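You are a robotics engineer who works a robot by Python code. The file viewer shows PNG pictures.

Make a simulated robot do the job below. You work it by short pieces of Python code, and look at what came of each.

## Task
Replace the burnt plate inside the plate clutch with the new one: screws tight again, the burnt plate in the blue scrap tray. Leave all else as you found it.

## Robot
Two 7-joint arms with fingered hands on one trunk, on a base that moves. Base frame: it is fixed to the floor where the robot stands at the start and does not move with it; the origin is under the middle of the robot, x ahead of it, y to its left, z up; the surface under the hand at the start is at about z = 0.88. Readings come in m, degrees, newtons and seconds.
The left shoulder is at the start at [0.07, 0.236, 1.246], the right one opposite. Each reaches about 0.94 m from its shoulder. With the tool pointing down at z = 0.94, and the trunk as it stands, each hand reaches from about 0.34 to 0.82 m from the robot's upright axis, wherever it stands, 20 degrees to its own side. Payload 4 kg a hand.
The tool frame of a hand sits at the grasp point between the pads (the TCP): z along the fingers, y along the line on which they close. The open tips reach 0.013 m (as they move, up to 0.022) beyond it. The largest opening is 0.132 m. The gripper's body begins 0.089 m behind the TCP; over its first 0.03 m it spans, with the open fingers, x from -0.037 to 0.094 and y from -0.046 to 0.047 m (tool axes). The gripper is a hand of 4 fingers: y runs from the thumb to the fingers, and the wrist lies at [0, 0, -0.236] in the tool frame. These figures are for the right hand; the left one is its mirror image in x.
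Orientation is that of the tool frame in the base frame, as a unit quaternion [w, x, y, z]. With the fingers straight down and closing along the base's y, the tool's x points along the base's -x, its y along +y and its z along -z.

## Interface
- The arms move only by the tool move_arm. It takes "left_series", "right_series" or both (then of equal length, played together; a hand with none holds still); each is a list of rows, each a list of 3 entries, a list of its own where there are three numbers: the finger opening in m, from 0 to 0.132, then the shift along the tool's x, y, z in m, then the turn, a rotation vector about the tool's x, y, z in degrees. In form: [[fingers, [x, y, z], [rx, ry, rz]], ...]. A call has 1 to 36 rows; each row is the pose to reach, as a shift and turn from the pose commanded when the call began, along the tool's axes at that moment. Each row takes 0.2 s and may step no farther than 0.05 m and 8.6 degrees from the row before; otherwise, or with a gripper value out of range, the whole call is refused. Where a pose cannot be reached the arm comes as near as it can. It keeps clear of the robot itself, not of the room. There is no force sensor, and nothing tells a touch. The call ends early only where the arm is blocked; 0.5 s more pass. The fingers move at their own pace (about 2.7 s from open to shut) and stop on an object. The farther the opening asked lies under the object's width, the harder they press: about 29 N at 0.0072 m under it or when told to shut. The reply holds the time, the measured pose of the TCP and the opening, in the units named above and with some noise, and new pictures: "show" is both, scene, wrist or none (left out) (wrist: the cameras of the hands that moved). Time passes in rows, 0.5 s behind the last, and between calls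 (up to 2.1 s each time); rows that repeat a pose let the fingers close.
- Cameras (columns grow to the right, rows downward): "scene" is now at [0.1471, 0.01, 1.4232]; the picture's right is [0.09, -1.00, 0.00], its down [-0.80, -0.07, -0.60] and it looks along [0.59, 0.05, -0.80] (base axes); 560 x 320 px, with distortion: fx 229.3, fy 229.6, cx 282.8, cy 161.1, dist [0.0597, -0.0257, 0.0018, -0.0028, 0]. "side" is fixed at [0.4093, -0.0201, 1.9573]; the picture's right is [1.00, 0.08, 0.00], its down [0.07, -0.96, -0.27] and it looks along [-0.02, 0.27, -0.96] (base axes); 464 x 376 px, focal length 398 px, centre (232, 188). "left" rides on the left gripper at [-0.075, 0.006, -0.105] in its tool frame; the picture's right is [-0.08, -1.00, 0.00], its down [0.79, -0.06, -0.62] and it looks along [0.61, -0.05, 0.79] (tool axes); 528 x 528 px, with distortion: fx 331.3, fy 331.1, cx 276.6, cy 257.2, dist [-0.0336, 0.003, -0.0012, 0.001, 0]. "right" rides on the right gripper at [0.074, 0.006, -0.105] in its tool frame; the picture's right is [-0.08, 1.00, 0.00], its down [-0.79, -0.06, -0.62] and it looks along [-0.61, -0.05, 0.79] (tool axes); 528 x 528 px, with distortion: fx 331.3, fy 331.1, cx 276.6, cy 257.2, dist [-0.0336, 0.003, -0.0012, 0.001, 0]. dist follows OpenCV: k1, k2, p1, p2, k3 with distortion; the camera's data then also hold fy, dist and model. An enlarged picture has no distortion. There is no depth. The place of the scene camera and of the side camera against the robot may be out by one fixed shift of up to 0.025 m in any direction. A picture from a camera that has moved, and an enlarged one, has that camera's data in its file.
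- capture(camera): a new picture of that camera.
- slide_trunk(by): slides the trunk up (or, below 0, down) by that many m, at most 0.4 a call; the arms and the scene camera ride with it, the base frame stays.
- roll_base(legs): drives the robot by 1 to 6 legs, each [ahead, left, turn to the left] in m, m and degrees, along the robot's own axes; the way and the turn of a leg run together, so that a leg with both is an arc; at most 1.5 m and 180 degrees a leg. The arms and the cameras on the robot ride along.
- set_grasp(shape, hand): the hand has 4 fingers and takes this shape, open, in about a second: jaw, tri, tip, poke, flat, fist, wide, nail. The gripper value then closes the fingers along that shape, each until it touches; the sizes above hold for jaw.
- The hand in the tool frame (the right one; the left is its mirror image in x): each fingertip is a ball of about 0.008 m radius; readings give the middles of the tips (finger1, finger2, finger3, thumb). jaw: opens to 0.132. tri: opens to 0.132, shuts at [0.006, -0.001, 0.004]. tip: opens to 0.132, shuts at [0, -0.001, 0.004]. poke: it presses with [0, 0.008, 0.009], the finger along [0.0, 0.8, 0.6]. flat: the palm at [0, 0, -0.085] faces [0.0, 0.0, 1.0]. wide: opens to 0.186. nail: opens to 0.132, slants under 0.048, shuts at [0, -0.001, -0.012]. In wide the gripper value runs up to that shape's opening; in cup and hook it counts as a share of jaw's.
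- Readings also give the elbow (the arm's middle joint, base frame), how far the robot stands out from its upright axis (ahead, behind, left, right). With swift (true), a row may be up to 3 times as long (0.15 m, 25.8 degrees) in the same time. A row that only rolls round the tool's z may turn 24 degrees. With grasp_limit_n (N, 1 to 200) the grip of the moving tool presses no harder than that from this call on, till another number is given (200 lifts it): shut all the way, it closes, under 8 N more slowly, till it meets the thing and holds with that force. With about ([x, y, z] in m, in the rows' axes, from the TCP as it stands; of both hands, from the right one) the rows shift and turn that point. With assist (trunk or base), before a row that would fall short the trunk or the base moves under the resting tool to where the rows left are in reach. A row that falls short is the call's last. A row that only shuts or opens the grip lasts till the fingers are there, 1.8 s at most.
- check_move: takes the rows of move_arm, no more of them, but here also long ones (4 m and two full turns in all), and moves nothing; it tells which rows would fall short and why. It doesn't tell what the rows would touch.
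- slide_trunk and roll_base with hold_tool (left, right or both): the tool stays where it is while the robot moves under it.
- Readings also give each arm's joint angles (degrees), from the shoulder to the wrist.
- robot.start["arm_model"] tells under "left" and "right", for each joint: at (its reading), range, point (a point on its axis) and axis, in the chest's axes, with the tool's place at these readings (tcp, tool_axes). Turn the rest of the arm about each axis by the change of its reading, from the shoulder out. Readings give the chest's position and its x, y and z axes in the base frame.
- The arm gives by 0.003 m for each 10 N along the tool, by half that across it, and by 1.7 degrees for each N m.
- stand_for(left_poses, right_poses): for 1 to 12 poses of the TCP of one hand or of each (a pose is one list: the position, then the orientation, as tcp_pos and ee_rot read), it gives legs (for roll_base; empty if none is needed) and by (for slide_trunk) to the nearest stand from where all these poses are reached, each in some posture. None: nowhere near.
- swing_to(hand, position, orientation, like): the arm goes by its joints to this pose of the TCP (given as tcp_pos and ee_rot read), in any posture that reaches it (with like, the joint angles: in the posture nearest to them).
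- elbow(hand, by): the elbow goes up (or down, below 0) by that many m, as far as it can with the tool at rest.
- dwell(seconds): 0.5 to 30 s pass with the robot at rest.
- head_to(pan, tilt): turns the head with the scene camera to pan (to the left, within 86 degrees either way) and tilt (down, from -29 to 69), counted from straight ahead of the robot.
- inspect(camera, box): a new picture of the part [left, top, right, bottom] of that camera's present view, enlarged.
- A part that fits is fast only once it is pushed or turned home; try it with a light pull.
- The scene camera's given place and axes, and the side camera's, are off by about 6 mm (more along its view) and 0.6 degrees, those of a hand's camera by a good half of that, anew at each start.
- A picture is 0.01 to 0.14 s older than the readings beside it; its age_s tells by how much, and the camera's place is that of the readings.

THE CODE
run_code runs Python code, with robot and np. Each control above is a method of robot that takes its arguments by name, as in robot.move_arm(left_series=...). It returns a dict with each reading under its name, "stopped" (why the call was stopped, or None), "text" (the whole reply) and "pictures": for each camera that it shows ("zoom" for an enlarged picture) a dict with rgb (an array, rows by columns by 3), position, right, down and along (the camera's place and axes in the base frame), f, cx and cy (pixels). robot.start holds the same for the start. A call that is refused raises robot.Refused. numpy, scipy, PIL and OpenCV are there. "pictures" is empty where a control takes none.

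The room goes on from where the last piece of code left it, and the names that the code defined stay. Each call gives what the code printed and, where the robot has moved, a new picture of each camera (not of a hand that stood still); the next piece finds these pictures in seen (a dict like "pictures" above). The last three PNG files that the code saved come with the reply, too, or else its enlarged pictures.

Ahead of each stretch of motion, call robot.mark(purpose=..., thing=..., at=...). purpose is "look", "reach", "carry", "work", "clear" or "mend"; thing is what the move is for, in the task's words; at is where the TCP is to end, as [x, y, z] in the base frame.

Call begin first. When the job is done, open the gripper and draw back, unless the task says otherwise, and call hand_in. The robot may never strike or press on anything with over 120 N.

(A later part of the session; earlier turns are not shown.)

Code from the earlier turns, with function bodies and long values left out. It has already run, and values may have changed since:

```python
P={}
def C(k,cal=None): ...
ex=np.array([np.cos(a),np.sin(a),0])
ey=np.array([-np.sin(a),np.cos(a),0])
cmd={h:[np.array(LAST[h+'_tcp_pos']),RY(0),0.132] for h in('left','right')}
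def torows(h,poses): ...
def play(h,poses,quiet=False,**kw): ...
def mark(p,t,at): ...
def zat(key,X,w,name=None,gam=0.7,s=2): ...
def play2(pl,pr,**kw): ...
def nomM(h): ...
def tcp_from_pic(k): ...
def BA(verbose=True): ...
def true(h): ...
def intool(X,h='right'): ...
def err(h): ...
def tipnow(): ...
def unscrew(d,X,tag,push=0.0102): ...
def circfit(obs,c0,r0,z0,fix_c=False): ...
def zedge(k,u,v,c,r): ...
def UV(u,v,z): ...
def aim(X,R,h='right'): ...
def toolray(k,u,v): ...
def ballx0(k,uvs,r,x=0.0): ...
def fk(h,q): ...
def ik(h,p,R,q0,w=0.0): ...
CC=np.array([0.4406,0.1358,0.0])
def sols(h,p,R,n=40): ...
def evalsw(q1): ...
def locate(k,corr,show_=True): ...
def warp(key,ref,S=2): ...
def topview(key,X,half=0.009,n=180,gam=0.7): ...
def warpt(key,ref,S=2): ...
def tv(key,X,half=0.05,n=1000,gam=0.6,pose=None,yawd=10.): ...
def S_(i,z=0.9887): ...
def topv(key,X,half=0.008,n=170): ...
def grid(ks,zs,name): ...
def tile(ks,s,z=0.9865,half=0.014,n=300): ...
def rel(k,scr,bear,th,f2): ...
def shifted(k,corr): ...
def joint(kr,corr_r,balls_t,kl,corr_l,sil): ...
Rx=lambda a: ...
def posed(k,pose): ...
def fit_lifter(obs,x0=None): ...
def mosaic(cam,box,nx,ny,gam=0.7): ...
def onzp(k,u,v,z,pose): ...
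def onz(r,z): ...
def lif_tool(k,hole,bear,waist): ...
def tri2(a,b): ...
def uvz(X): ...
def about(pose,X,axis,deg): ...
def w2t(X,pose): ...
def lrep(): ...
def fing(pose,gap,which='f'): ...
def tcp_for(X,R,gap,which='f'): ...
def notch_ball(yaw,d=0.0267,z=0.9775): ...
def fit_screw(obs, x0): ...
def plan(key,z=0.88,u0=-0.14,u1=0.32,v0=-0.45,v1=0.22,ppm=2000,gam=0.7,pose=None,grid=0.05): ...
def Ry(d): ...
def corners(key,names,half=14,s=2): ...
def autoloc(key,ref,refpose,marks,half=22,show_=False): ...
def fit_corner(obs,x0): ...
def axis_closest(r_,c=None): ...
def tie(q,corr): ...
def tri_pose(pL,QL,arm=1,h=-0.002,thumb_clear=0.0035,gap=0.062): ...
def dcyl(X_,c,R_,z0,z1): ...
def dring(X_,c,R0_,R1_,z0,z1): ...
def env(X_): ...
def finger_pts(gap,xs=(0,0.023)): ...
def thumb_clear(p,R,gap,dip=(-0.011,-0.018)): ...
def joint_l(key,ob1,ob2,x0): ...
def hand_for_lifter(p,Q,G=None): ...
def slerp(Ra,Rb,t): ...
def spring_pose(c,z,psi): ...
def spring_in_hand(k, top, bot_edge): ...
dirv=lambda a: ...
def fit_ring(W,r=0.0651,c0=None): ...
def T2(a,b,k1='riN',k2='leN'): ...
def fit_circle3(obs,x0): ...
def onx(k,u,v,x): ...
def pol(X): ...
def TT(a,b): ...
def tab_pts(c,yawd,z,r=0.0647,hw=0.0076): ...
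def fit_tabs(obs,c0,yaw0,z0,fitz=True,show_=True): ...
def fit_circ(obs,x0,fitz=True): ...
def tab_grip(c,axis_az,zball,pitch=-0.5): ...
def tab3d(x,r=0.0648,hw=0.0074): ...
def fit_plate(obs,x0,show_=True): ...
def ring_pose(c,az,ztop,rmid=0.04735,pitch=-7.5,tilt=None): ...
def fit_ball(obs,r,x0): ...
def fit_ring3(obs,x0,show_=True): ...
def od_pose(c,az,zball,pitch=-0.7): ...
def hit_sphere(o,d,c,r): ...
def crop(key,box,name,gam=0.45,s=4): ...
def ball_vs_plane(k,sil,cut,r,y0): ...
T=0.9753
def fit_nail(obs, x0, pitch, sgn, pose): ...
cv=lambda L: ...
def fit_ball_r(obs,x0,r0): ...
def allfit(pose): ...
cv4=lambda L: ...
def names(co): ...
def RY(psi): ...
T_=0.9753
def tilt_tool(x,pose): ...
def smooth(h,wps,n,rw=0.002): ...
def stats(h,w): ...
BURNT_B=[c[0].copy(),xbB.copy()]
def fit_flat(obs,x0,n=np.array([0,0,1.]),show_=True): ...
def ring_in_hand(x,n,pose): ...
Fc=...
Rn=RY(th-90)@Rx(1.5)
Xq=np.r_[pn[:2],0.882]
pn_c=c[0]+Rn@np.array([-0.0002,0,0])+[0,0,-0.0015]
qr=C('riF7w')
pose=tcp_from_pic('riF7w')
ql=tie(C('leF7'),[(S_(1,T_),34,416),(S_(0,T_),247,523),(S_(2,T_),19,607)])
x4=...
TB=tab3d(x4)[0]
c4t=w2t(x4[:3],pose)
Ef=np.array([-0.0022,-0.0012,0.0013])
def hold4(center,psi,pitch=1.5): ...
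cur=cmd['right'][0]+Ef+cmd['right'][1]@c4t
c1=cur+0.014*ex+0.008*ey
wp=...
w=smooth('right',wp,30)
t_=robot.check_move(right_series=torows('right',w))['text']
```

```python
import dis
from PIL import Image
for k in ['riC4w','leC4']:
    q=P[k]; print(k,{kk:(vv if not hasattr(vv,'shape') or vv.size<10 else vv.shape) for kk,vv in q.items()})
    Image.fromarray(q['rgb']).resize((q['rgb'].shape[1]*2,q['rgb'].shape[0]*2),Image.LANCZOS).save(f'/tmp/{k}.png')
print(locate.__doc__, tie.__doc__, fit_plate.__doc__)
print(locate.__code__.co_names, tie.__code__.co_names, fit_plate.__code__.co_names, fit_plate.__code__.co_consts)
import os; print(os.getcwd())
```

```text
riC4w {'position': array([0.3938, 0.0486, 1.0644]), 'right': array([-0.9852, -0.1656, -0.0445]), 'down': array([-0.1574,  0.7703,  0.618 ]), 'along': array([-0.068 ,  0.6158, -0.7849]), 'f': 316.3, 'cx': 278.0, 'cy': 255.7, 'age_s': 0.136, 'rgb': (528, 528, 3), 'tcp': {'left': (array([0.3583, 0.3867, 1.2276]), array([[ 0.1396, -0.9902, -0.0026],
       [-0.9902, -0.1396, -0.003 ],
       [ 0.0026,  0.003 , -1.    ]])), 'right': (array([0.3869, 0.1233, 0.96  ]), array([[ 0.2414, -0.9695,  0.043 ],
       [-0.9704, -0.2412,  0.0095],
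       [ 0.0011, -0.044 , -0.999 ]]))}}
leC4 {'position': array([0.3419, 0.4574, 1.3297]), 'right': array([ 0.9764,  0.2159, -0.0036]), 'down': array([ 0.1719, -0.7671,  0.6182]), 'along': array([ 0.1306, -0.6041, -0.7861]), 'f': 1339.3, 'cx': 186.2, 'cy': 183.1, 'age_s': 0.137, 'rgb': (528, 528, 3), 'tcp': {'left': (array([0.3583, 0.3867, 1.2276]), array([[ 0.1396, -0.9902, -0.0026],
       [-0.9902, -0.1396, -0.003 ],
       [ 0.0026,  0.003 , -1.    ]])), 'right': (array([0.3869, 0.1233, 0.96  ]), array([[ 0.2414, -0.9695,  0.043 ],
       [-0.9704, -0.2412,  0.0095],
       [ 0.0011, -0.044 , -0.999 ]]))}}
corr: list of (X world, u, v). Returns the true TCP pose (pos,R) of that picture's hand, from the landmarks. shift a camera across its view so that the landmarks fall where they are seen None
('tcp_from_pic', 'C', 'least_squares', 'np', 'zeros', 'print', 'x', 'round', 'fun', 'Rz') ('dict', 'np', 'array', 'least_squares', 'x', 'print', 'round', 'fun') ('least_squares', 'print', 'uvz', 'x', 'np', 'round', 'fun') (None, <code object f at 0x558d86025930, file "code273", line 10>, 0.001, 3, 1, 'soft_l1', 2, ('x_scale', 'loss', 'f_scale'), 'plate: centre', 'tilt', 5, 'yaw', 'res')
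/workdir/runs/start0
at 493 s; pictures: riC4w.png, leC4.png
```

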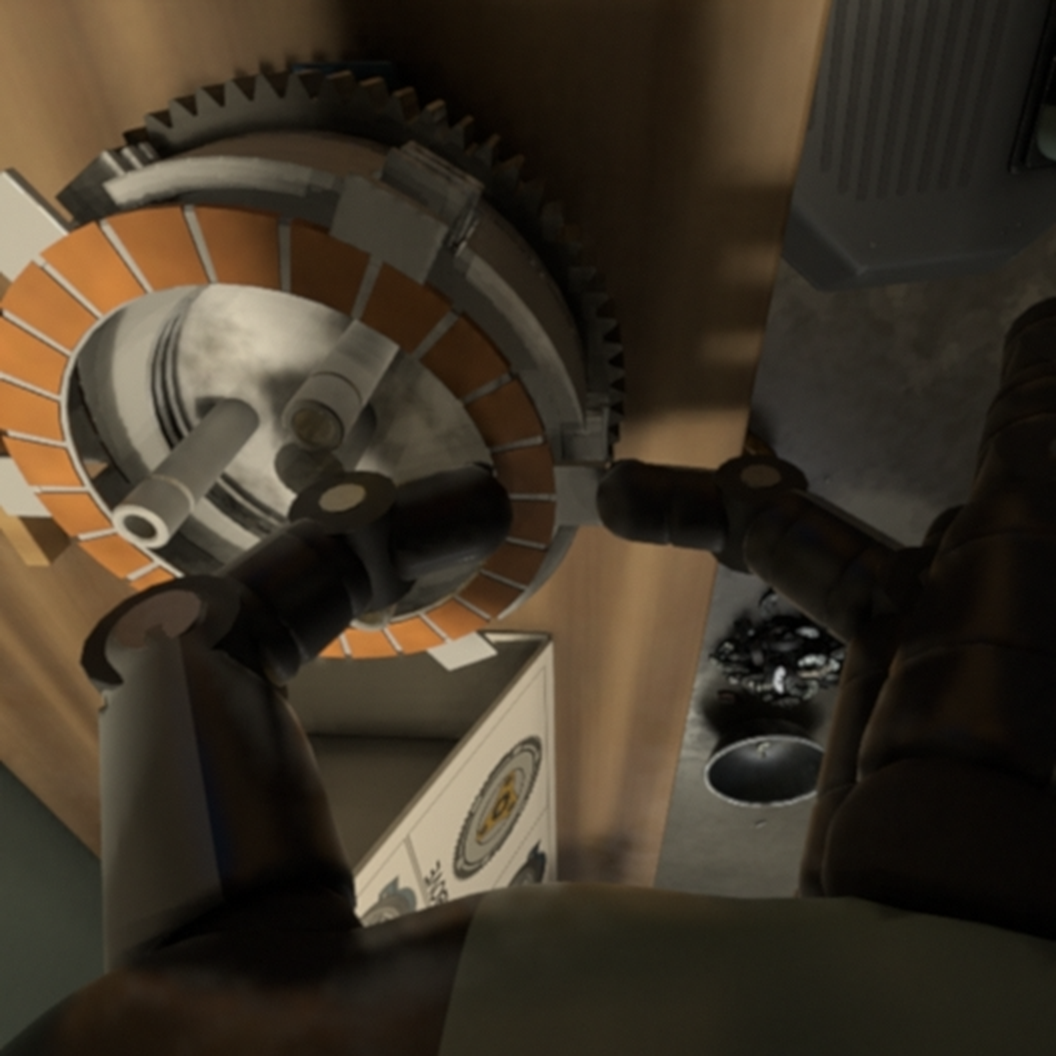

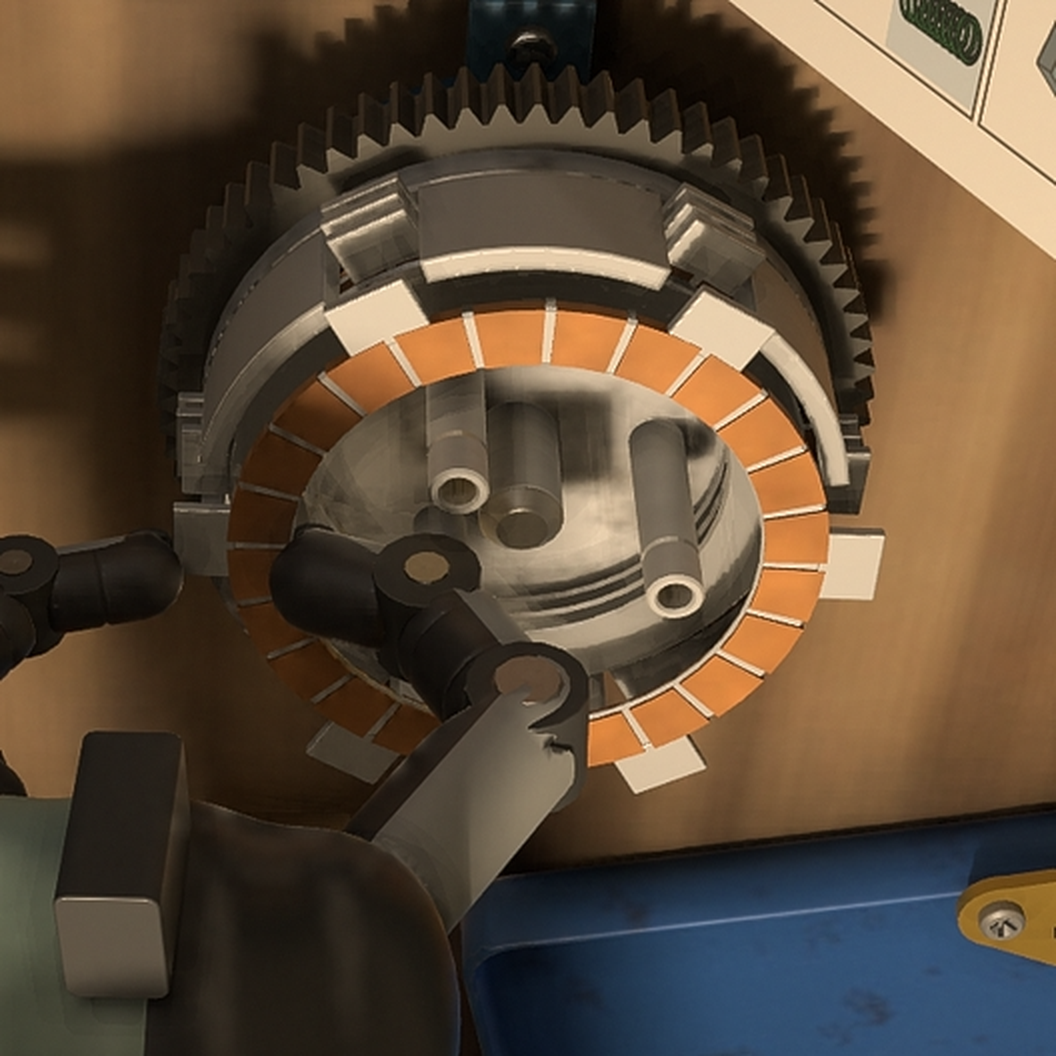

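```python
pose=locate('riC4w',[(S_(0,T_),139,526),(S_(2,T_),314,425)])
qr=posed('riC4w',pose)
ql=tie(C('leC4'),[(S_(1,T_),460,491),(S_(0,T_),674,595)])
uvr=[(8,170),(353,173),(450,225),(497,653),(449,671),(8,517)]
uvl=[(326,310),(401,279),(703,291),(776,329),(884,535),(877,600),(707,768),(636,794),(306,753),(372,784),(175,509)]
x0=[CC[0],CC[1],0.9635,0,0,10]
xa=fit_plate([(qr,uvr),(ql,uvl)],x0)
xl=fit_plate([(ql,uvl)],x0)
xr=fit_plate([(qr,uvr)],x0)
print(pose[0]-cmd['right'][0])
```

```text
locate: shift mm [ 1.1258 -0.3877  0.2035] yaw -0.02 res [-0. -0. -0.  0.]
tie mm [1.19 0.74] [-1.1 -0.9  1.2  1. ]
plate: centre [  0.7  -0.6 964.8] tilt [-2.06 -0.76] yaw 10.12 res [-7.7 -0.1 -0.1 -3.5 -1.7 -0.4  0.2  4.   1.9  2.  -2.2 -1.2 -2.5 -0.1 -0.3 -1.9  4.2 -1.5  0.8 -0.8  2.8  1.4 -2.8 -1.9 -1.7  0.1 -0.4 -1.2 -0.2
  0.2 -1.7 -1.  -3.8 -0.5]
plate: centre [  1.1  -2.7 962.6] tilt [-2.39 -1.03] yaw 10.25 res [-1.1  0.8  0.4 -0.9  2.8 -0.5 -0.9  0.1  1.4  2.  -3.8 -1.3 -1.3  0.8  0.4 -0.5  2.2  0.6  0.4 -0.6 -0.9 -0.1]
plate: centre [  1.1   0.  963.4] tilt [-1.57 -1.29] yaw 10.08 res [-0.3  2.2  2.4 -1.5 -1.3  0.2 -0.9  1.   1.2 -0.5 -0.4 -1.1]
[-0.0004 -0.0011  0.0007]
at 493 s; pictures: none, as the robot has not moved
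```

```python
T=tab3d(xa); print(np.array([uvz(t) for t in np.array(T).reshape(-1,3)]).round(1))
print(tilt_tool(xa,pose))
print(w2t(xa[:3],pose))
```

```text
Traceback (most recent call last):
  File "code392", line 1, in <module>
    T=tab3d(xa); print(np.array([uvz(t) for t in np.array(T).reshape(-1,3)]).round(1))
                                                 ~~~~~~~~^^^
ValueError: setting an array element with a sequence. The requested array has an inhomogeneous shape after 1 dimensions. The detected shape was (2,) + inhomogeneous part.
at 493 s; pictures: none, as the robot has not moved
```

```python
T=tab3d(xa); print(np.array([uvz(t) for t in np.array(T[0]).reshape(-1,3)]).round(1)); print(T[1])
print(tilt_tool(xa,pose))
print(w2t(xa[:3],pose))
```

```text
Traceback (most recent call last):
  File "code393", line 1, in <module>
    T=tab3d(xa); print(np.array([uvz(t) for t in np.array(T[0]).reshape(-1,3)]).round(1)); print(T[1])
                                                 ~~~~~~~~~~~~~~~~~~~~~~^^^^^^
ValueError: cannot reshape array of size 1 into shape (3)
at 493 s; pictures: none, as the robot has not moved
```

```python
print(T)
print(tilt_tool(xa,pose))
print(w2t(xa[:3],pose))
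```

```text
({(0, 'p'): array([0.5039, 0.154 , 0.9649]), (0, 'm'): array([0.5065, 0.1395, 0.9655]), (1, 'p'): array([0.4565, 0.1988, 0.9627]), (1, 'm'): array([0.4704, 0.1937, 0.9631]), (2, 'p'): array([0.394 , 0.1801, 0.9625]), (2, 'm'): array([0.4053, 0.1896, 0.9623]), (3, 'p'): array([0.3789, 0.1167, 0.9646]), (3, 'm'): array([0.3763, 0.1312, 0.9641]), (4, 'p'): array([0.4263, 0.0719, 0.9669]), (4, 'm'): array([0.4124, 0.0769, 0.9665]), (5, 'p'): array([0.4888, 0.0906, 0.967 ]), (5, 'm'): array([0.4775, 0.0811, 0.9672])}, array([[ 0.9844, -0.1755, -0.0133],
       [ 0.1759,  0.9838,  0.036 ],
       [ 0.0068, -0.0377,  0.9993]]))
[-2.15 -2.31]
[ 0.0006 -0.0556 -0.0024]
at 493 s; pictures: none, as the robot has not moved
```

```python
from scipy.spatial.transform import Rotation as Rot
Rp=T[1]; cp=np.array(xa[:3]); cp=cp+np.array([0.0002,0.0002,-0.0005])
E4=pose[0]-cmd['right'][0]
# plate in the cmd tool frame
Rc=cmd['right'][1].copy(); pc=cmd['right'][0].copy()
Rpt=Rc.T@Rp; cpt=Rc.T@(cp-pc)
def pose4(z,du=0,dv=0,yaw_=10.2):
    Rw=Rot.from_euler('z',yaw_,degrees=True).as_matrix()
    Rn=Rw@Rpt.T
    return UV(du,dv,z)-Rn@cpt, Rn
p1,R1=pose4(0.9585); p2,R2=pose4(0.9510)
print(p1,p2,Rot.from_matrix(Rc.T@R1).as_rotvec(degrees=True))
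mark('carry','top lined plate',p2)
w=smooth('right',[(p1,R1,0.0),(p2,R2,0.0)],8)
stats('right',w)
r=play('right',w)
zat('right',UV(0,0,0.95),200,'riC5') if False else None
```

```text
[0.3868 0.124  0.9538] [0.3868 0.124  0.9463] [-0.2475 -2.1844  0.0259]
rows 8 max step 0.0029 max turn 0.86 max horiz acc 0.01
right t 494.8 pos [0.3851 0.1241 0.9472] yaw 103.9 err mm [-1.6701  0.0967  0.9309] rot err [-0.04  0.06 -0.03] gap 0.0132 stopped None
   tips [[0.0228, 0.0892, -0.0012], [-0.0001, 0.0138, -0.0102], [-0.0239, 0.088, -0.0012], [0.0001, -0.0194, -0.0108]] j [112.1, 11.6, -110.5, 119.1, -64.7, 8.3, 20.4] chest [0.0042, 0.0018, 1.247]
at 495 s; pictures: scene, right, side
```

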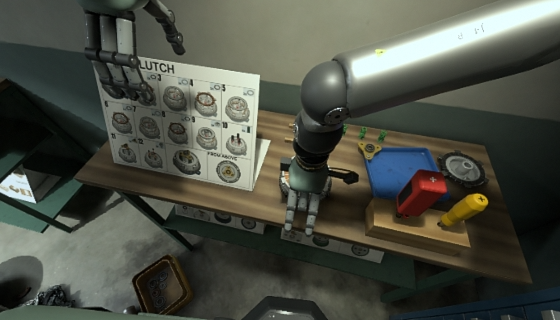

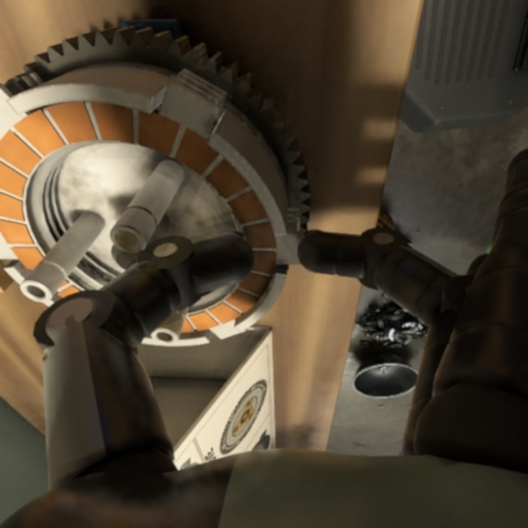

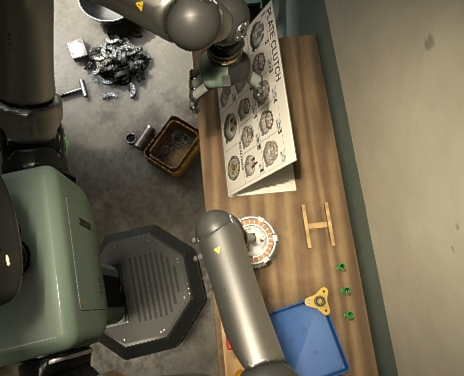

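```python
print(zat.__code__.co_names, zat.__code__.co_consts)
zat('leC5',UV(0,0,0.95),130,'leC5')
zat('riC5',UV(0,0,0.95),400,'riC5')
```

```text
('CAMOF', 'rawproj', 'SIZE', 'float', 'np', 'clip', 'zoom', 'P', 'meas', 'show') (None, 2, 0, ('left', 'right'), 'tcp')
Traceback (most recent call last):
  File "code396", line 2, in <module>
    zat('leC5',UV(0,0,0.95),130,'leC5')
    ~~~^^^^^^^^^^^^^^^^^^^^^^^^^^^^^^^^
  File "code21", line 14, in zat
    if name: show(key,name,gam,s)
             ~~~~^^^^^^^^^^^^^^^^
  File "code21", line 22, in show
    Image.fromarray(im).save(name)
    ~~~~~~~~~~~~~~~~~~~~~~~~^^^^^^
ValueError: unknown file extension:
at 495 s; pictures: 1693_zoom.png
```

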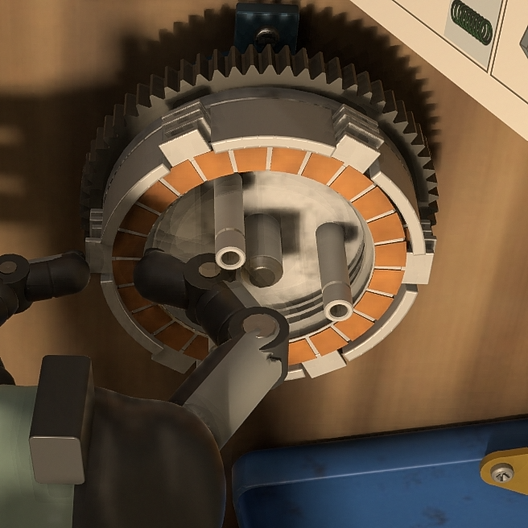

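```python
zat('leC5',UV(0,0,0.95),110,'leC5.png')
zat('riC5',UV(0,0,0.95),400,'riC5.png')
```

```text
at 495 s; pictures: leC5.png, riC5.png
```

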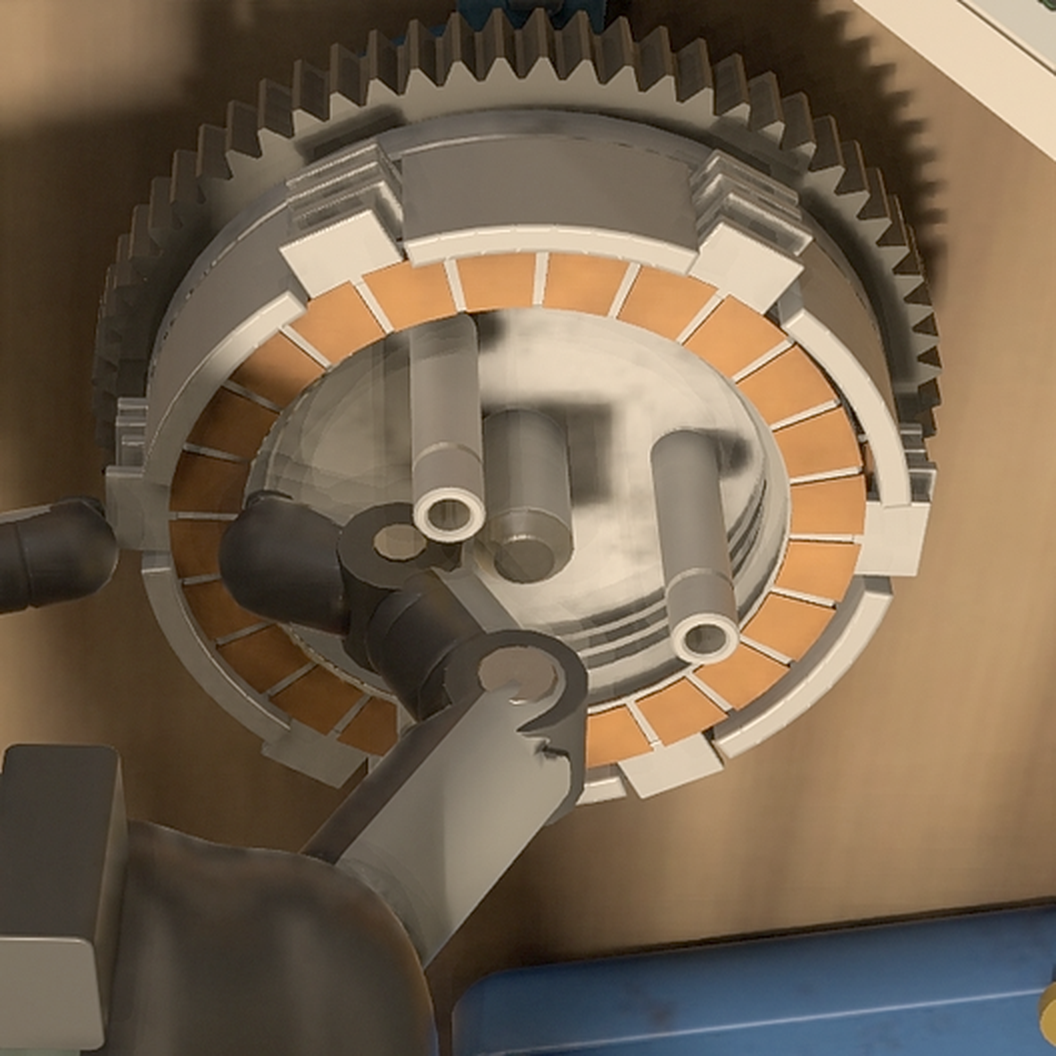

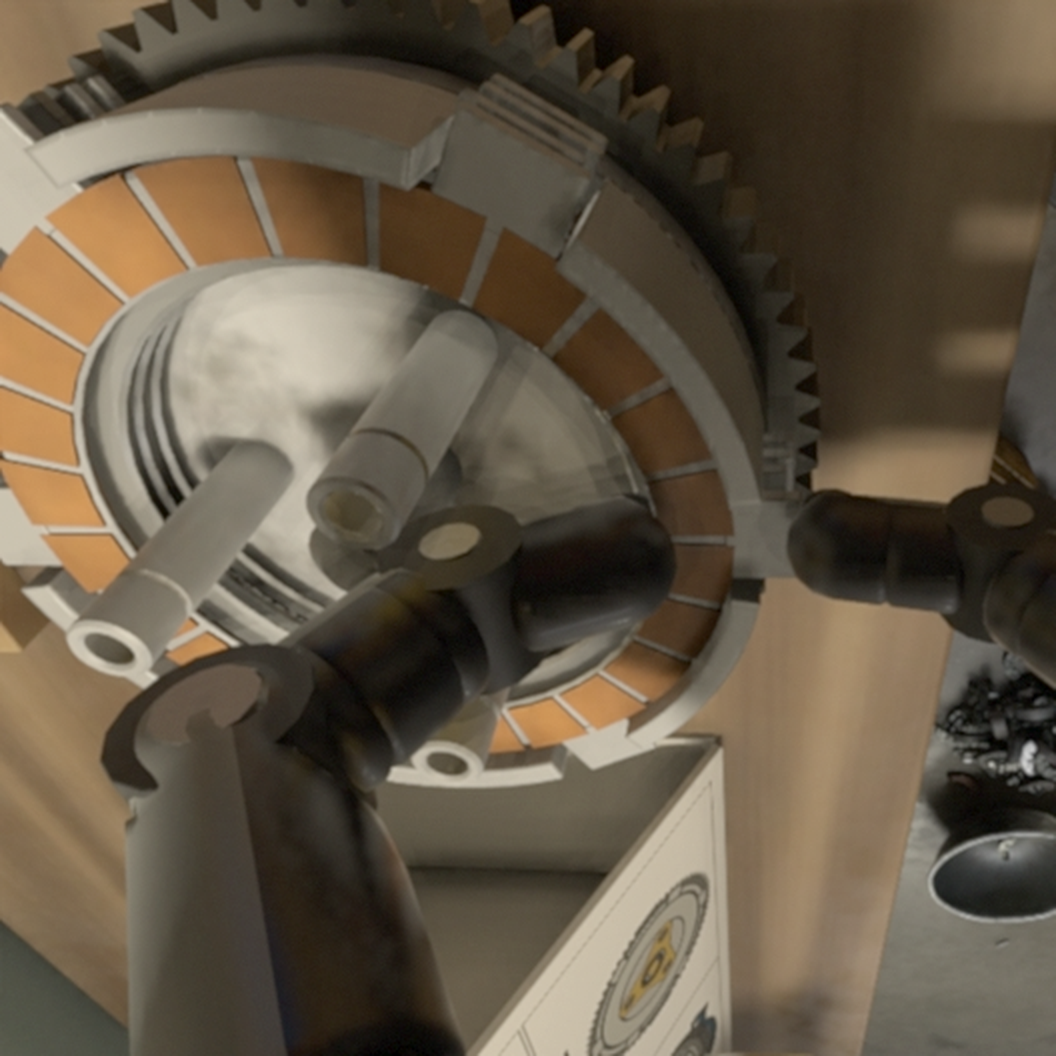

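```python
ql=tie(C('leC5'),[(S_(1,T_),450,513),(S_(0,T_),705,639)])
uvl=[(279,249),(371,209),(719,224),(803,268),(929,503),(919,575),(723,768),(642,798),(264,753),(338,787),(107,473)]
xl=fit_plate([(ql,uvl)],[CC[0],CC[1],0.951,0,0,10])
pose=locate('riC5',[(S_(0,T_),110,648),(S_(2,T_),353,512),(S_(1,T_),447,760)])
qr=posed('riC5',pose)
uvr=[(467,88),(593,165),(593,770),(641,748)]
xa=fit_plate([(ql,uvl),(qr,uvr)],[CC[0],CC[1],0.951,0,0,10])
print(pose[0]-cmd['right'][0])
print({k:uvz(v).round(1) for k,v in tab3d(xa)[0].items()})
```

```text
tie mm [1.04 0.73] [-0.4  0.3  0.4 -0.4]
plate: centre [ -0.6  -2.4 948. ] tilt [-0.42 -0.48] yaw 10.34 res [ 1.2 -1.4 -2.2  1.   2.6 -0.6 -1.  -0.7  1.   1.5 -3.  -0.1 -0.1  0.9  1.  -0.9 -0.3 -0.2  0.1 -0.5 -0.   1.5]
locate: shift mm [ 0.1575 -1.3016  0.8282] yaw -0.25 res [ 0.3 -1.2 -0.5  0.2  0.3  1. ]
plate: centre [ -0.9  -1.  949.6] tilt [ 0.04 -0.04] yaw 10.12 res [ 1.1 -0.2 -1.7  2.2  4.8  0.6  1.3  0.4  2.   1.6 -2.6 -0.4 -1.4 -0.4 -0.6 -2.2 -2.8 -0.9 -2.3 -1.4 -2.1  2.2 -6.6  4.9 -6.5  0.5  0.7 -5.3 13.9
 -4.8]
[-0.0015 -0.0013  0.0005]
{(0, 'p'): array([ 63.9,   6.5, 949.6]), (0, 'm'): array([ 63.9,  -8.3, 949.6]), (1, 'p'): array([ 25. ,  58.8, 949.6]), (1, 'm'): array([ 37.8,  51.5, 949.6]), (2, 'p'): array([-39.8,  51.3, 949.6]), (2, 'm'): array([-27. ,  58.7, 949.6]), (3, 'p'): array([-65.7,  -8.6, 949.5]), (3, 'm'): array([-65.7,   6.2, 949.5]), (4, 'p'): array([-26.7, -60.9, 949.5]), (4, 'm'): array([-39.6, -53.5, 949.5]), (5, 'p'): array([ 38. , -53.4, 949.6]), (5, 'm'): array([ 25.2, -60.8, 949.6])}
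at 495 s; pictures: none, as the robot has not moved
```

```python
pc,Rc,_=cmd['right']; pc=pc.copy(); Rc=Rc.copy()
pa=pc+0.0006*ex+0.0006*ey+np.array([0,0,-0.0016])
pb=pa-0.0015*ex
mark('carry','top lined plate',pa)
w=smooth('right',[(pa,Rc,0.0)],2)+[(pa,Rc,0.0)]+[(pa-0.0008*ex,Rc,0.022),(pb,Rc,0.022),(pb,Rc,0.022)]
r=play('right',w)
zat('leC6',UV(0,0,0.95),110,'leC6.png')
```

```text
right t 496.9 pos [0.3836 0.1241 0.945 ] yaw 103.9 err mm [-2.1796 -0.3379  0.3309] rot err [-0.11 -0.03  0.04] gap 0.0215 stopped None
   tips [[0.0232, 0.1001, -0.0096], [0.0003, 0.0189, -0.0098], [-0.023, 0.0974, -0.0081], [0.0001, -0.0214, -0.0133]] j [112.0, 11.6, -110.6, 119.2, -64.7, 8.0, 20.4] chest [0.0042, 0.0018, 1.247]
at 497 s; pictures: scene, right, side, leC6.png
```

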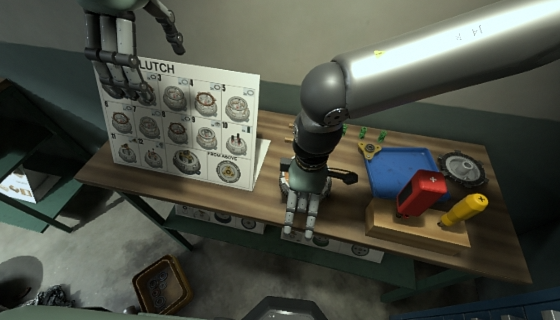

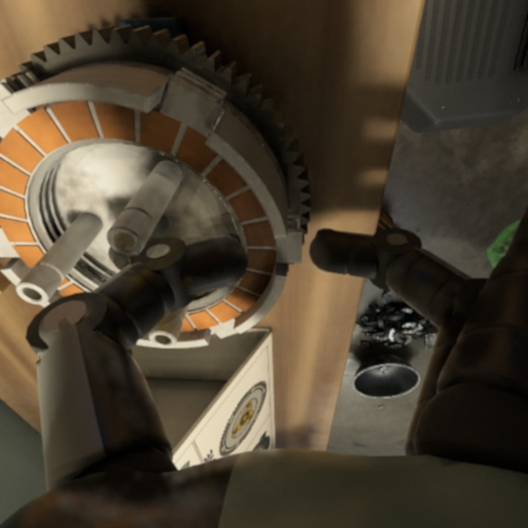

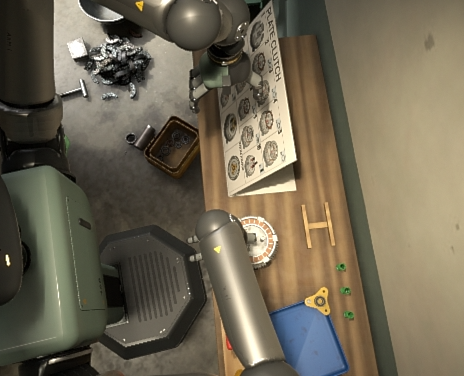

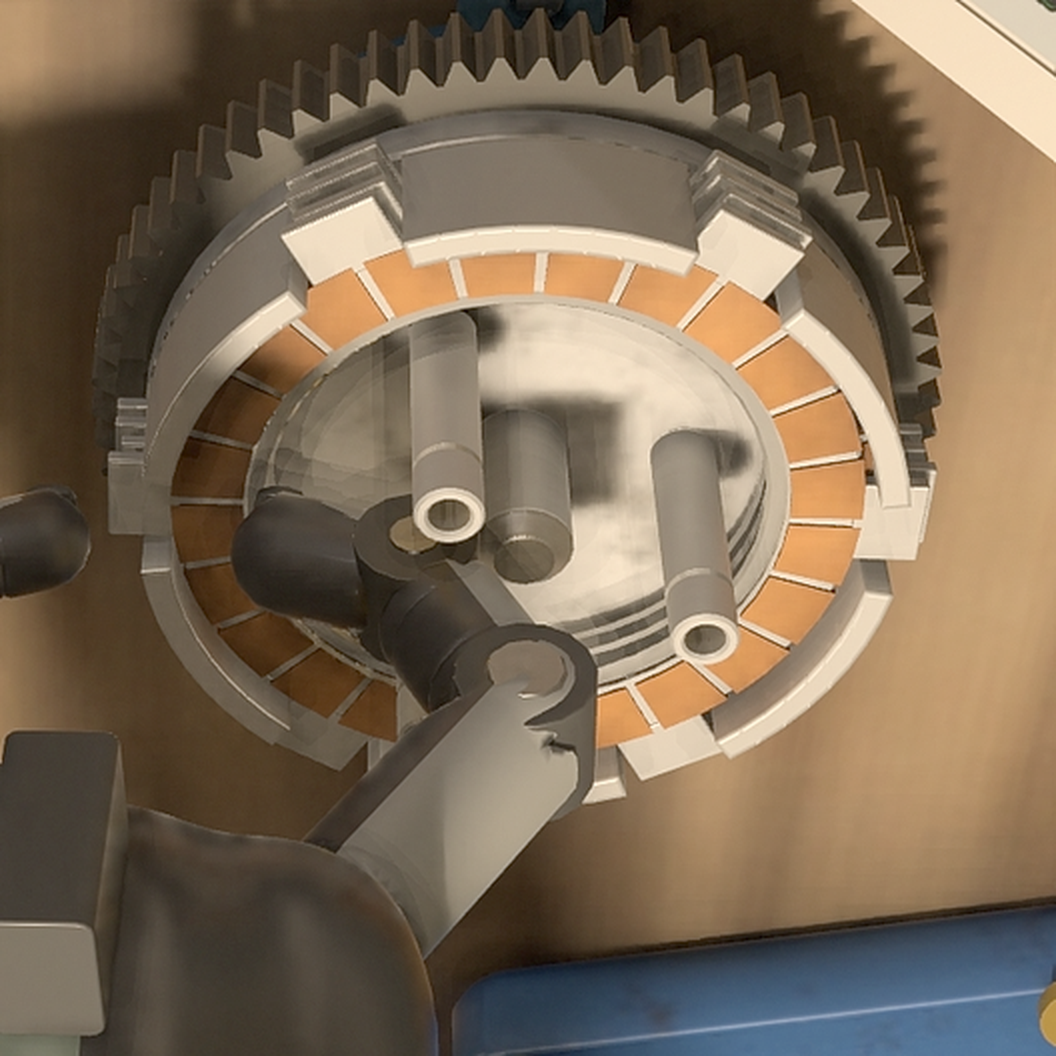

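```python
zat('leB7',UV(0.157,-0.42,0.90),88,'leB7.png')
zat('scB7',UV(0.14,-0.35,0.90),130,'scB7.png')
zat('siB7',UV(0.14,-0.30,0.90),130,'siB7.png')
print(BURNT_B)
```

```text
[array([ 0.6673, -0.2541,  0.9038]), array([ 0.6646, -0.2529,  0.8992,  0.7923,  0.0853, 10.1101])]
at 497 s; pictures: leB7.png, scB7.png, siB7.png
```

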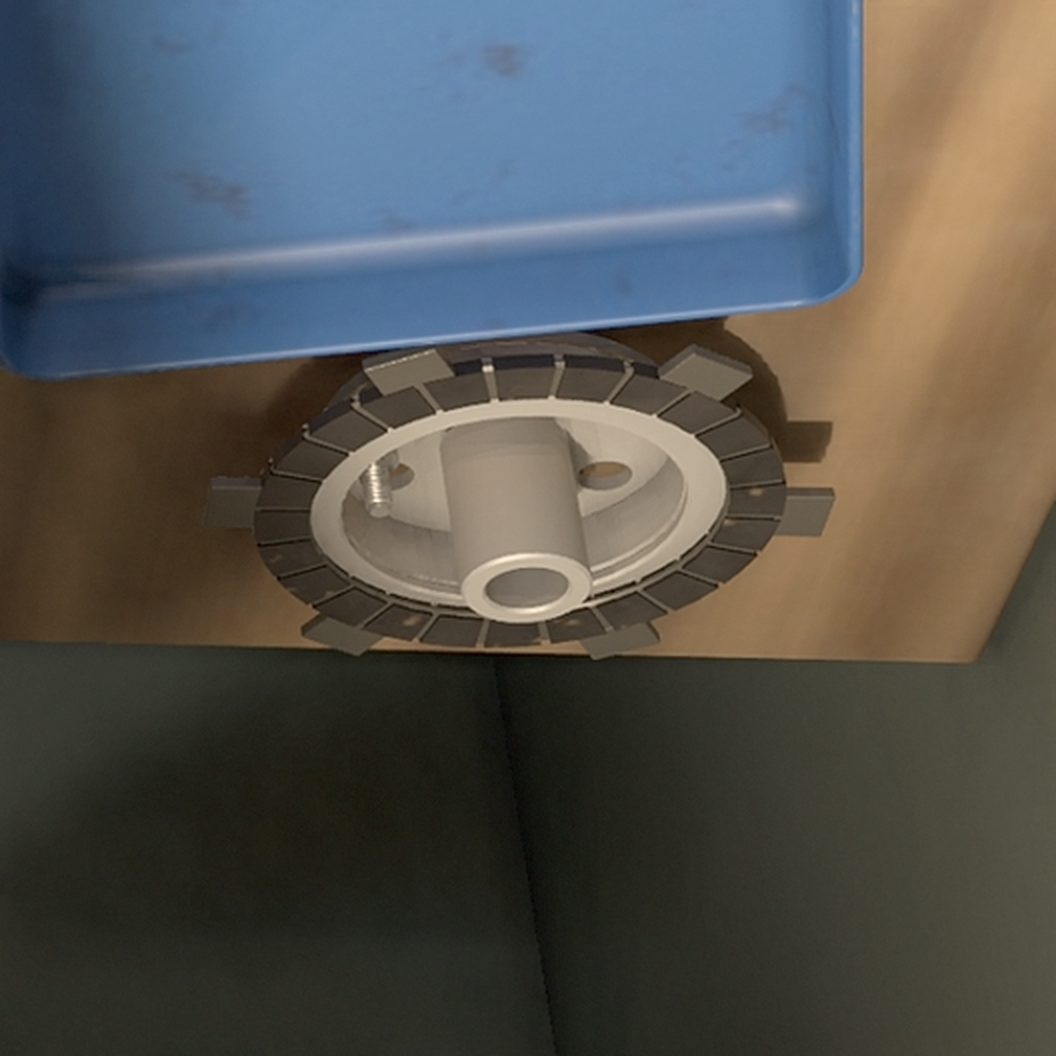

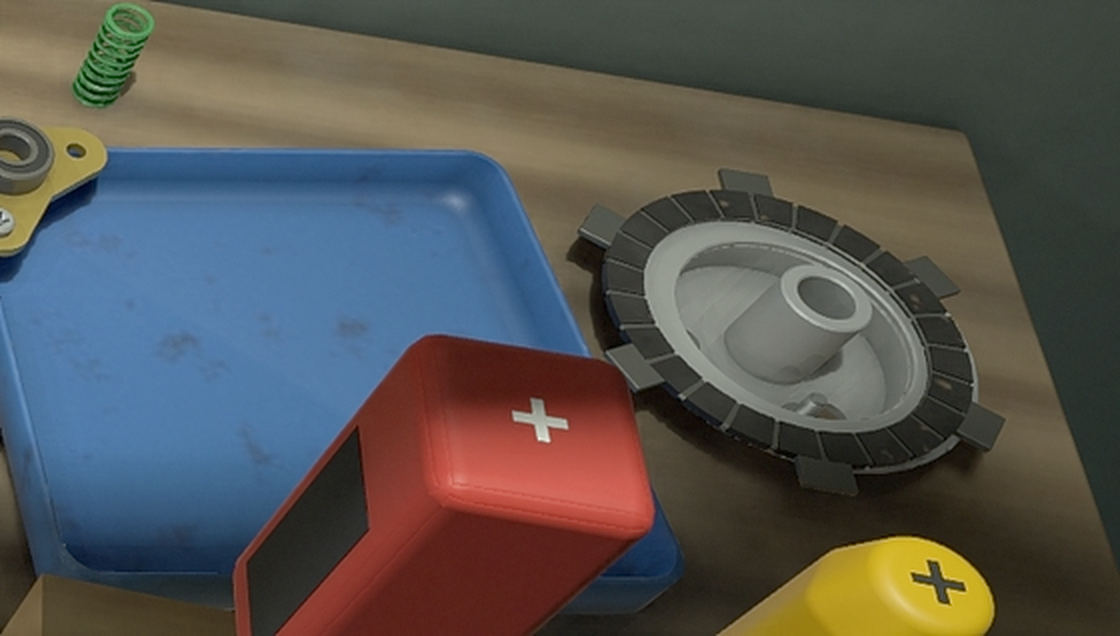

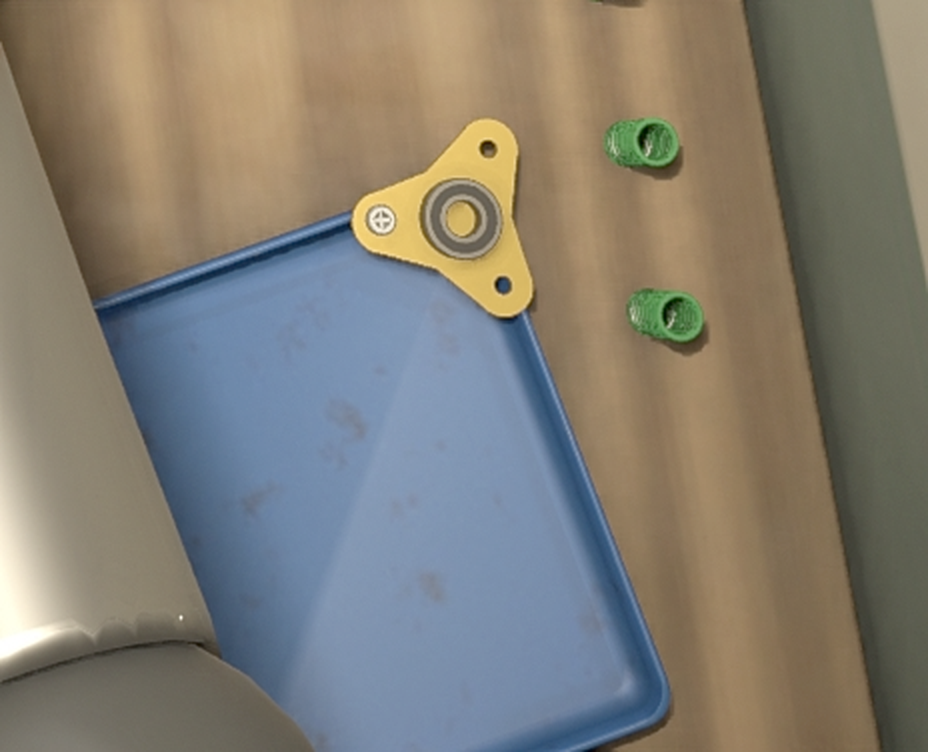

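```python
pc,Rc,g=cmd['right']; pc=pc.copy(); Rc=Rc.copy()
RB=RY(101.6)@Rx(-1.5)
HB=np.array([0.6708,-0.2513,0.930])
wps=[(pc+[0,0,0.02],Rc,0.022),(pc+np.array([0,0,0.052]),Rc,0.022),(UV(0.0,-0.04,1.015),Rc,0.03),(UV(0.10,-0.16,1.005),RB,0.07),(UV(0.15,-0.33,0.975),RB,0.125),(HB+[0,0,0.02],RB,0.132),(HB,RB,0.132)]
w=smooth('right',wps,28); stats('right',w)
for p,R,g in w: print(uvz(p).round(0),round(g,3))
print(robot.check_move(right_series=torows('right',w))['text'])
```

```text
rows 28 max step 0.0376 max turn 1.2 max horiz acc 0.46
[-56.  -2. 945.] 0.022
[-56.  -2. 948.] 0.022
[-56.  -2. 953.] 0.022
[-56.  -2. 962.] 0.022
[-56.  -2. 974.] 0.022
[-56.  -2. 991.] 0.022
[ -53.   -3. 1002.] 0.023
[ -35.  -15. 1010.] 0.026
[  -7.  -34. 1015.] 0.029
[  16.  -54. 1015.] 0.035
[  40.  -77. 1013.] 0.044
[  64. -105. 1011.] 0.053
[  86. -135. 1008.] 0.062
[ 103. -167. 1004.] 0.072
[ 117. -200. 1000.] 0.084
[ 129. -235.  994.] 0.095
[ 138. -270.  988.] 0.106
[ 145. -302.  981.] 0.116
[ 150. -332.  975.] 0.125
[ 154. -363.  970.] 0.127
[ 157. -392.  965.] 0.129
[ 159. -411.  959.] 0.13
[ 159. -420.  954.] 0.131
[ 160. -421.  948.] 0.132
[ 160. -421.  940.] 0.132
[ 160. -421.  934.] 0.132
[ 160. -421.  931.] 0.132
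[ 160. -421.  930.] 0.132
every row is in reach
right fingertips at the last pose, as now bent (base frame): [[0.576, -0.294, 0.943], [0.651, -0.255, 0.942], [0.569, -0.249, 0.941], [0.69, -0.247, 0.944]]
at 497 s; pictures: scene, side
```

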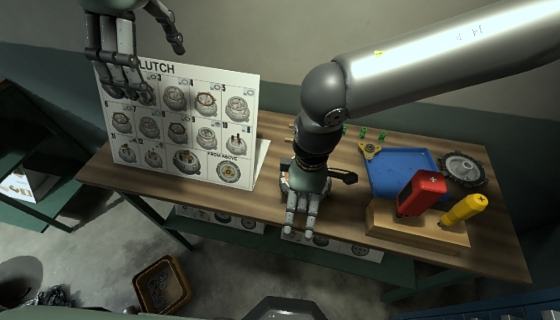

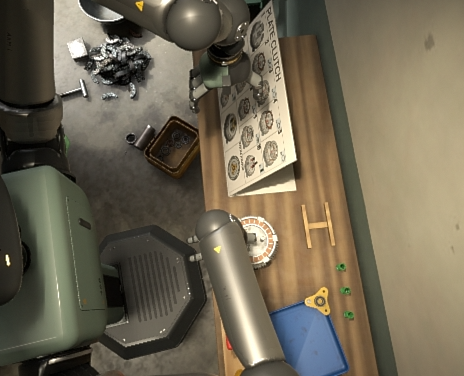

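```python
mark('clear','top lined plate',w[6][0])
r=play('right',w[:7],True) if False else None
mark('reach','burnt plate',HB)
r=play('right',w)
zat('riB8',UV(0.157,-0.42,0.90),528,'riB8.png')
zat('leC8',UV(0,0,0.95),110,'leC8.png')
```

```text
right t 503.6 pos [ 0.6705 -0.2508  0.932 ] yaw 101.4 err mm [-0.3  0.5  2. ] rot err [ 0.08 -0.11 -0.16] gap 0.1323 stopped None
   tips [[0.0233, 0.1008, -0.0107], [0.0004, 0.074, 0.0058], [-0.023, 0.0974, -0.0081], [0.0004, -0.077, 0.0036]] j [115.4, 51.9, -132.7, 82.2, -70.9, 18.9, -55.9] chest [0.0038, 0.0005, 1.2469]
at 504 s; pictures: scene, right, side, riB8.png, leC8.png
```

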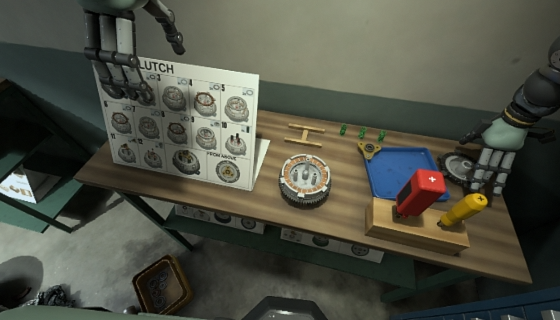

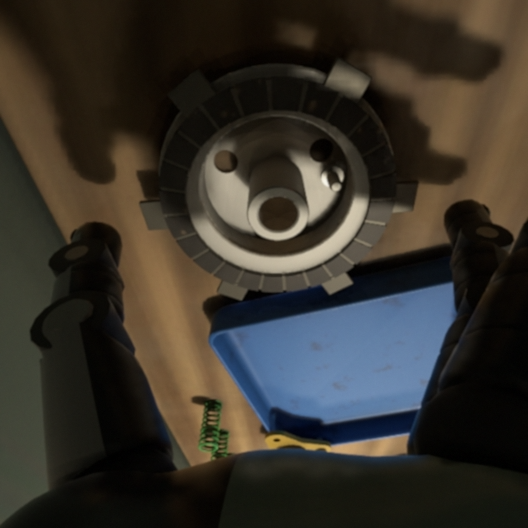

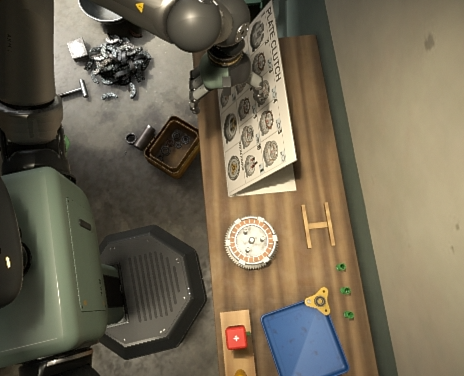

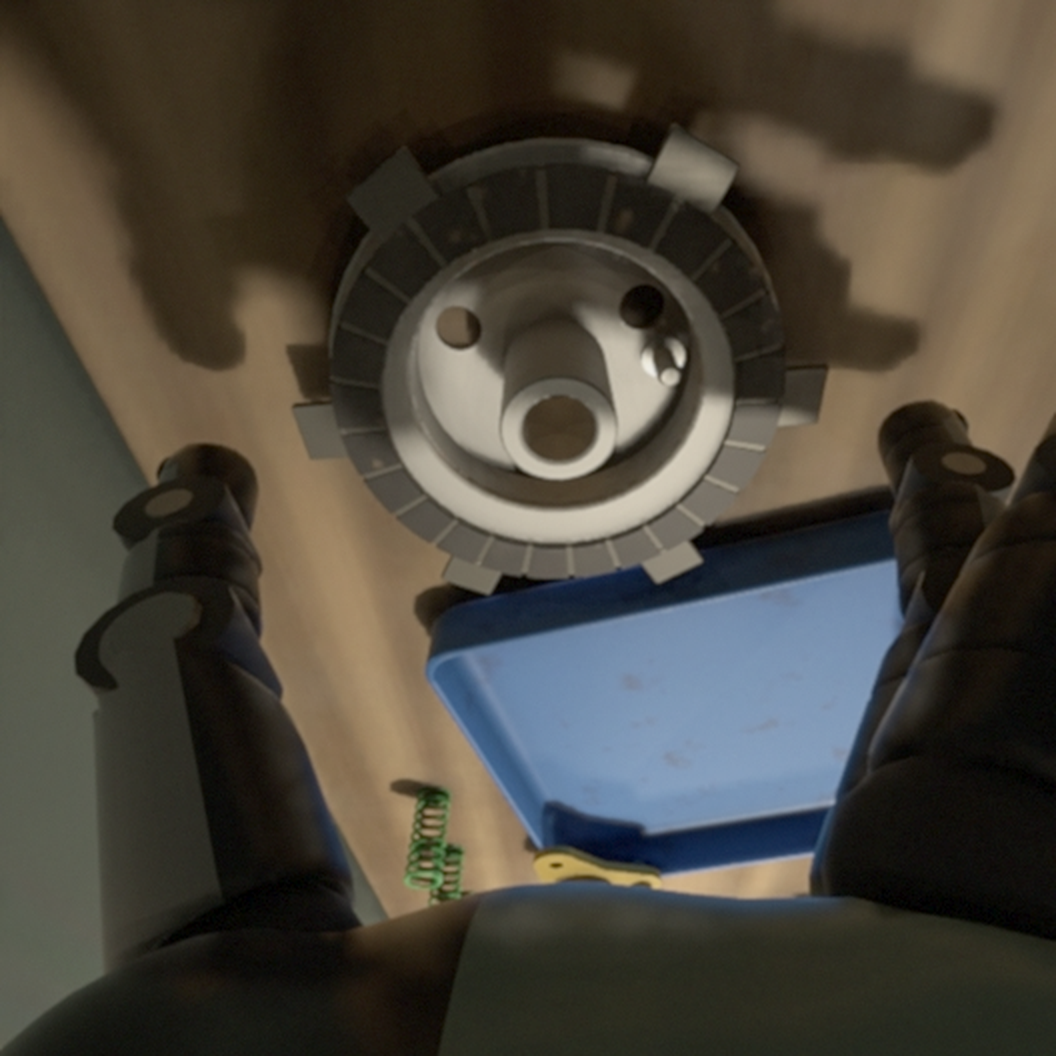

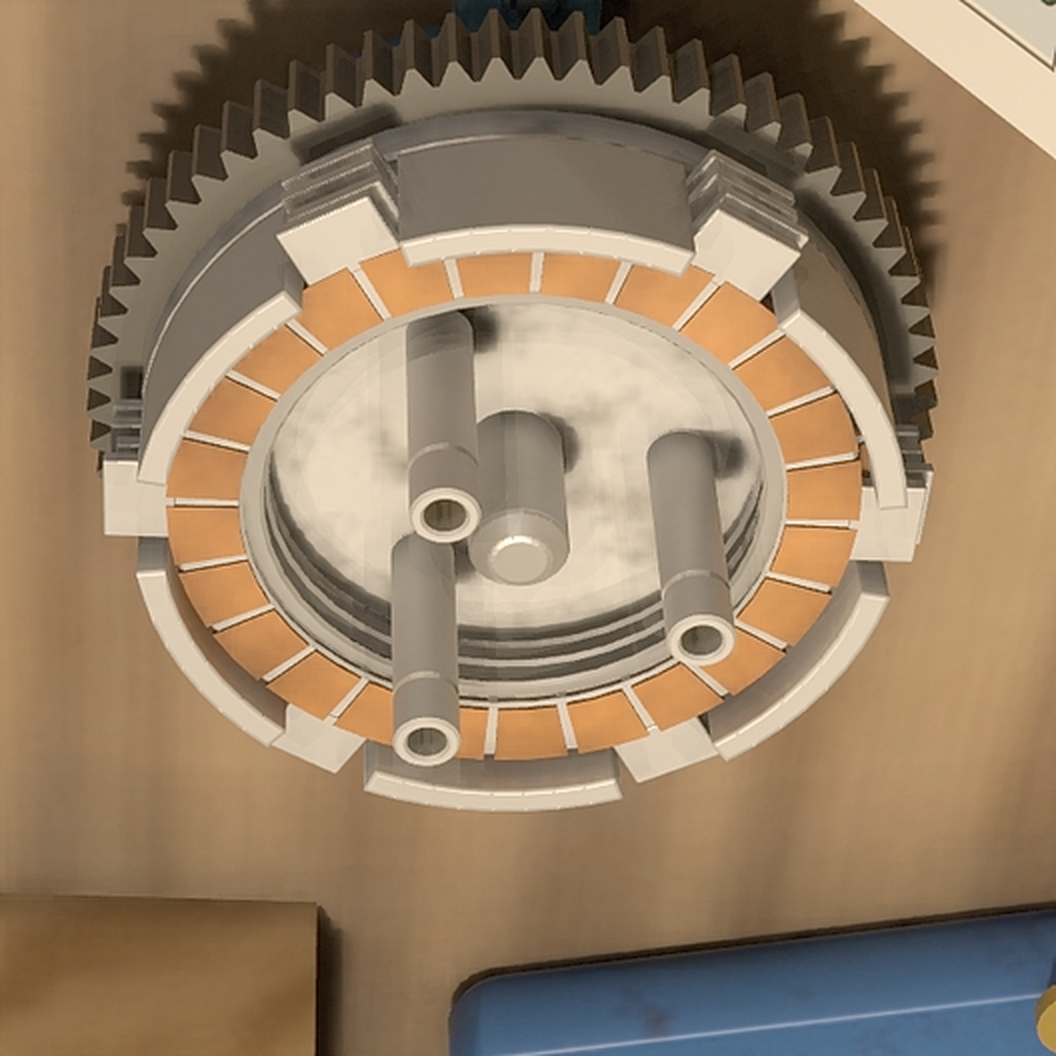

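```python
zat('riB9',UV(0.157,-0.42,0.90),300,'riB9.png',0.55)
```

```text
at 504 s; pictures: riB9.png
```

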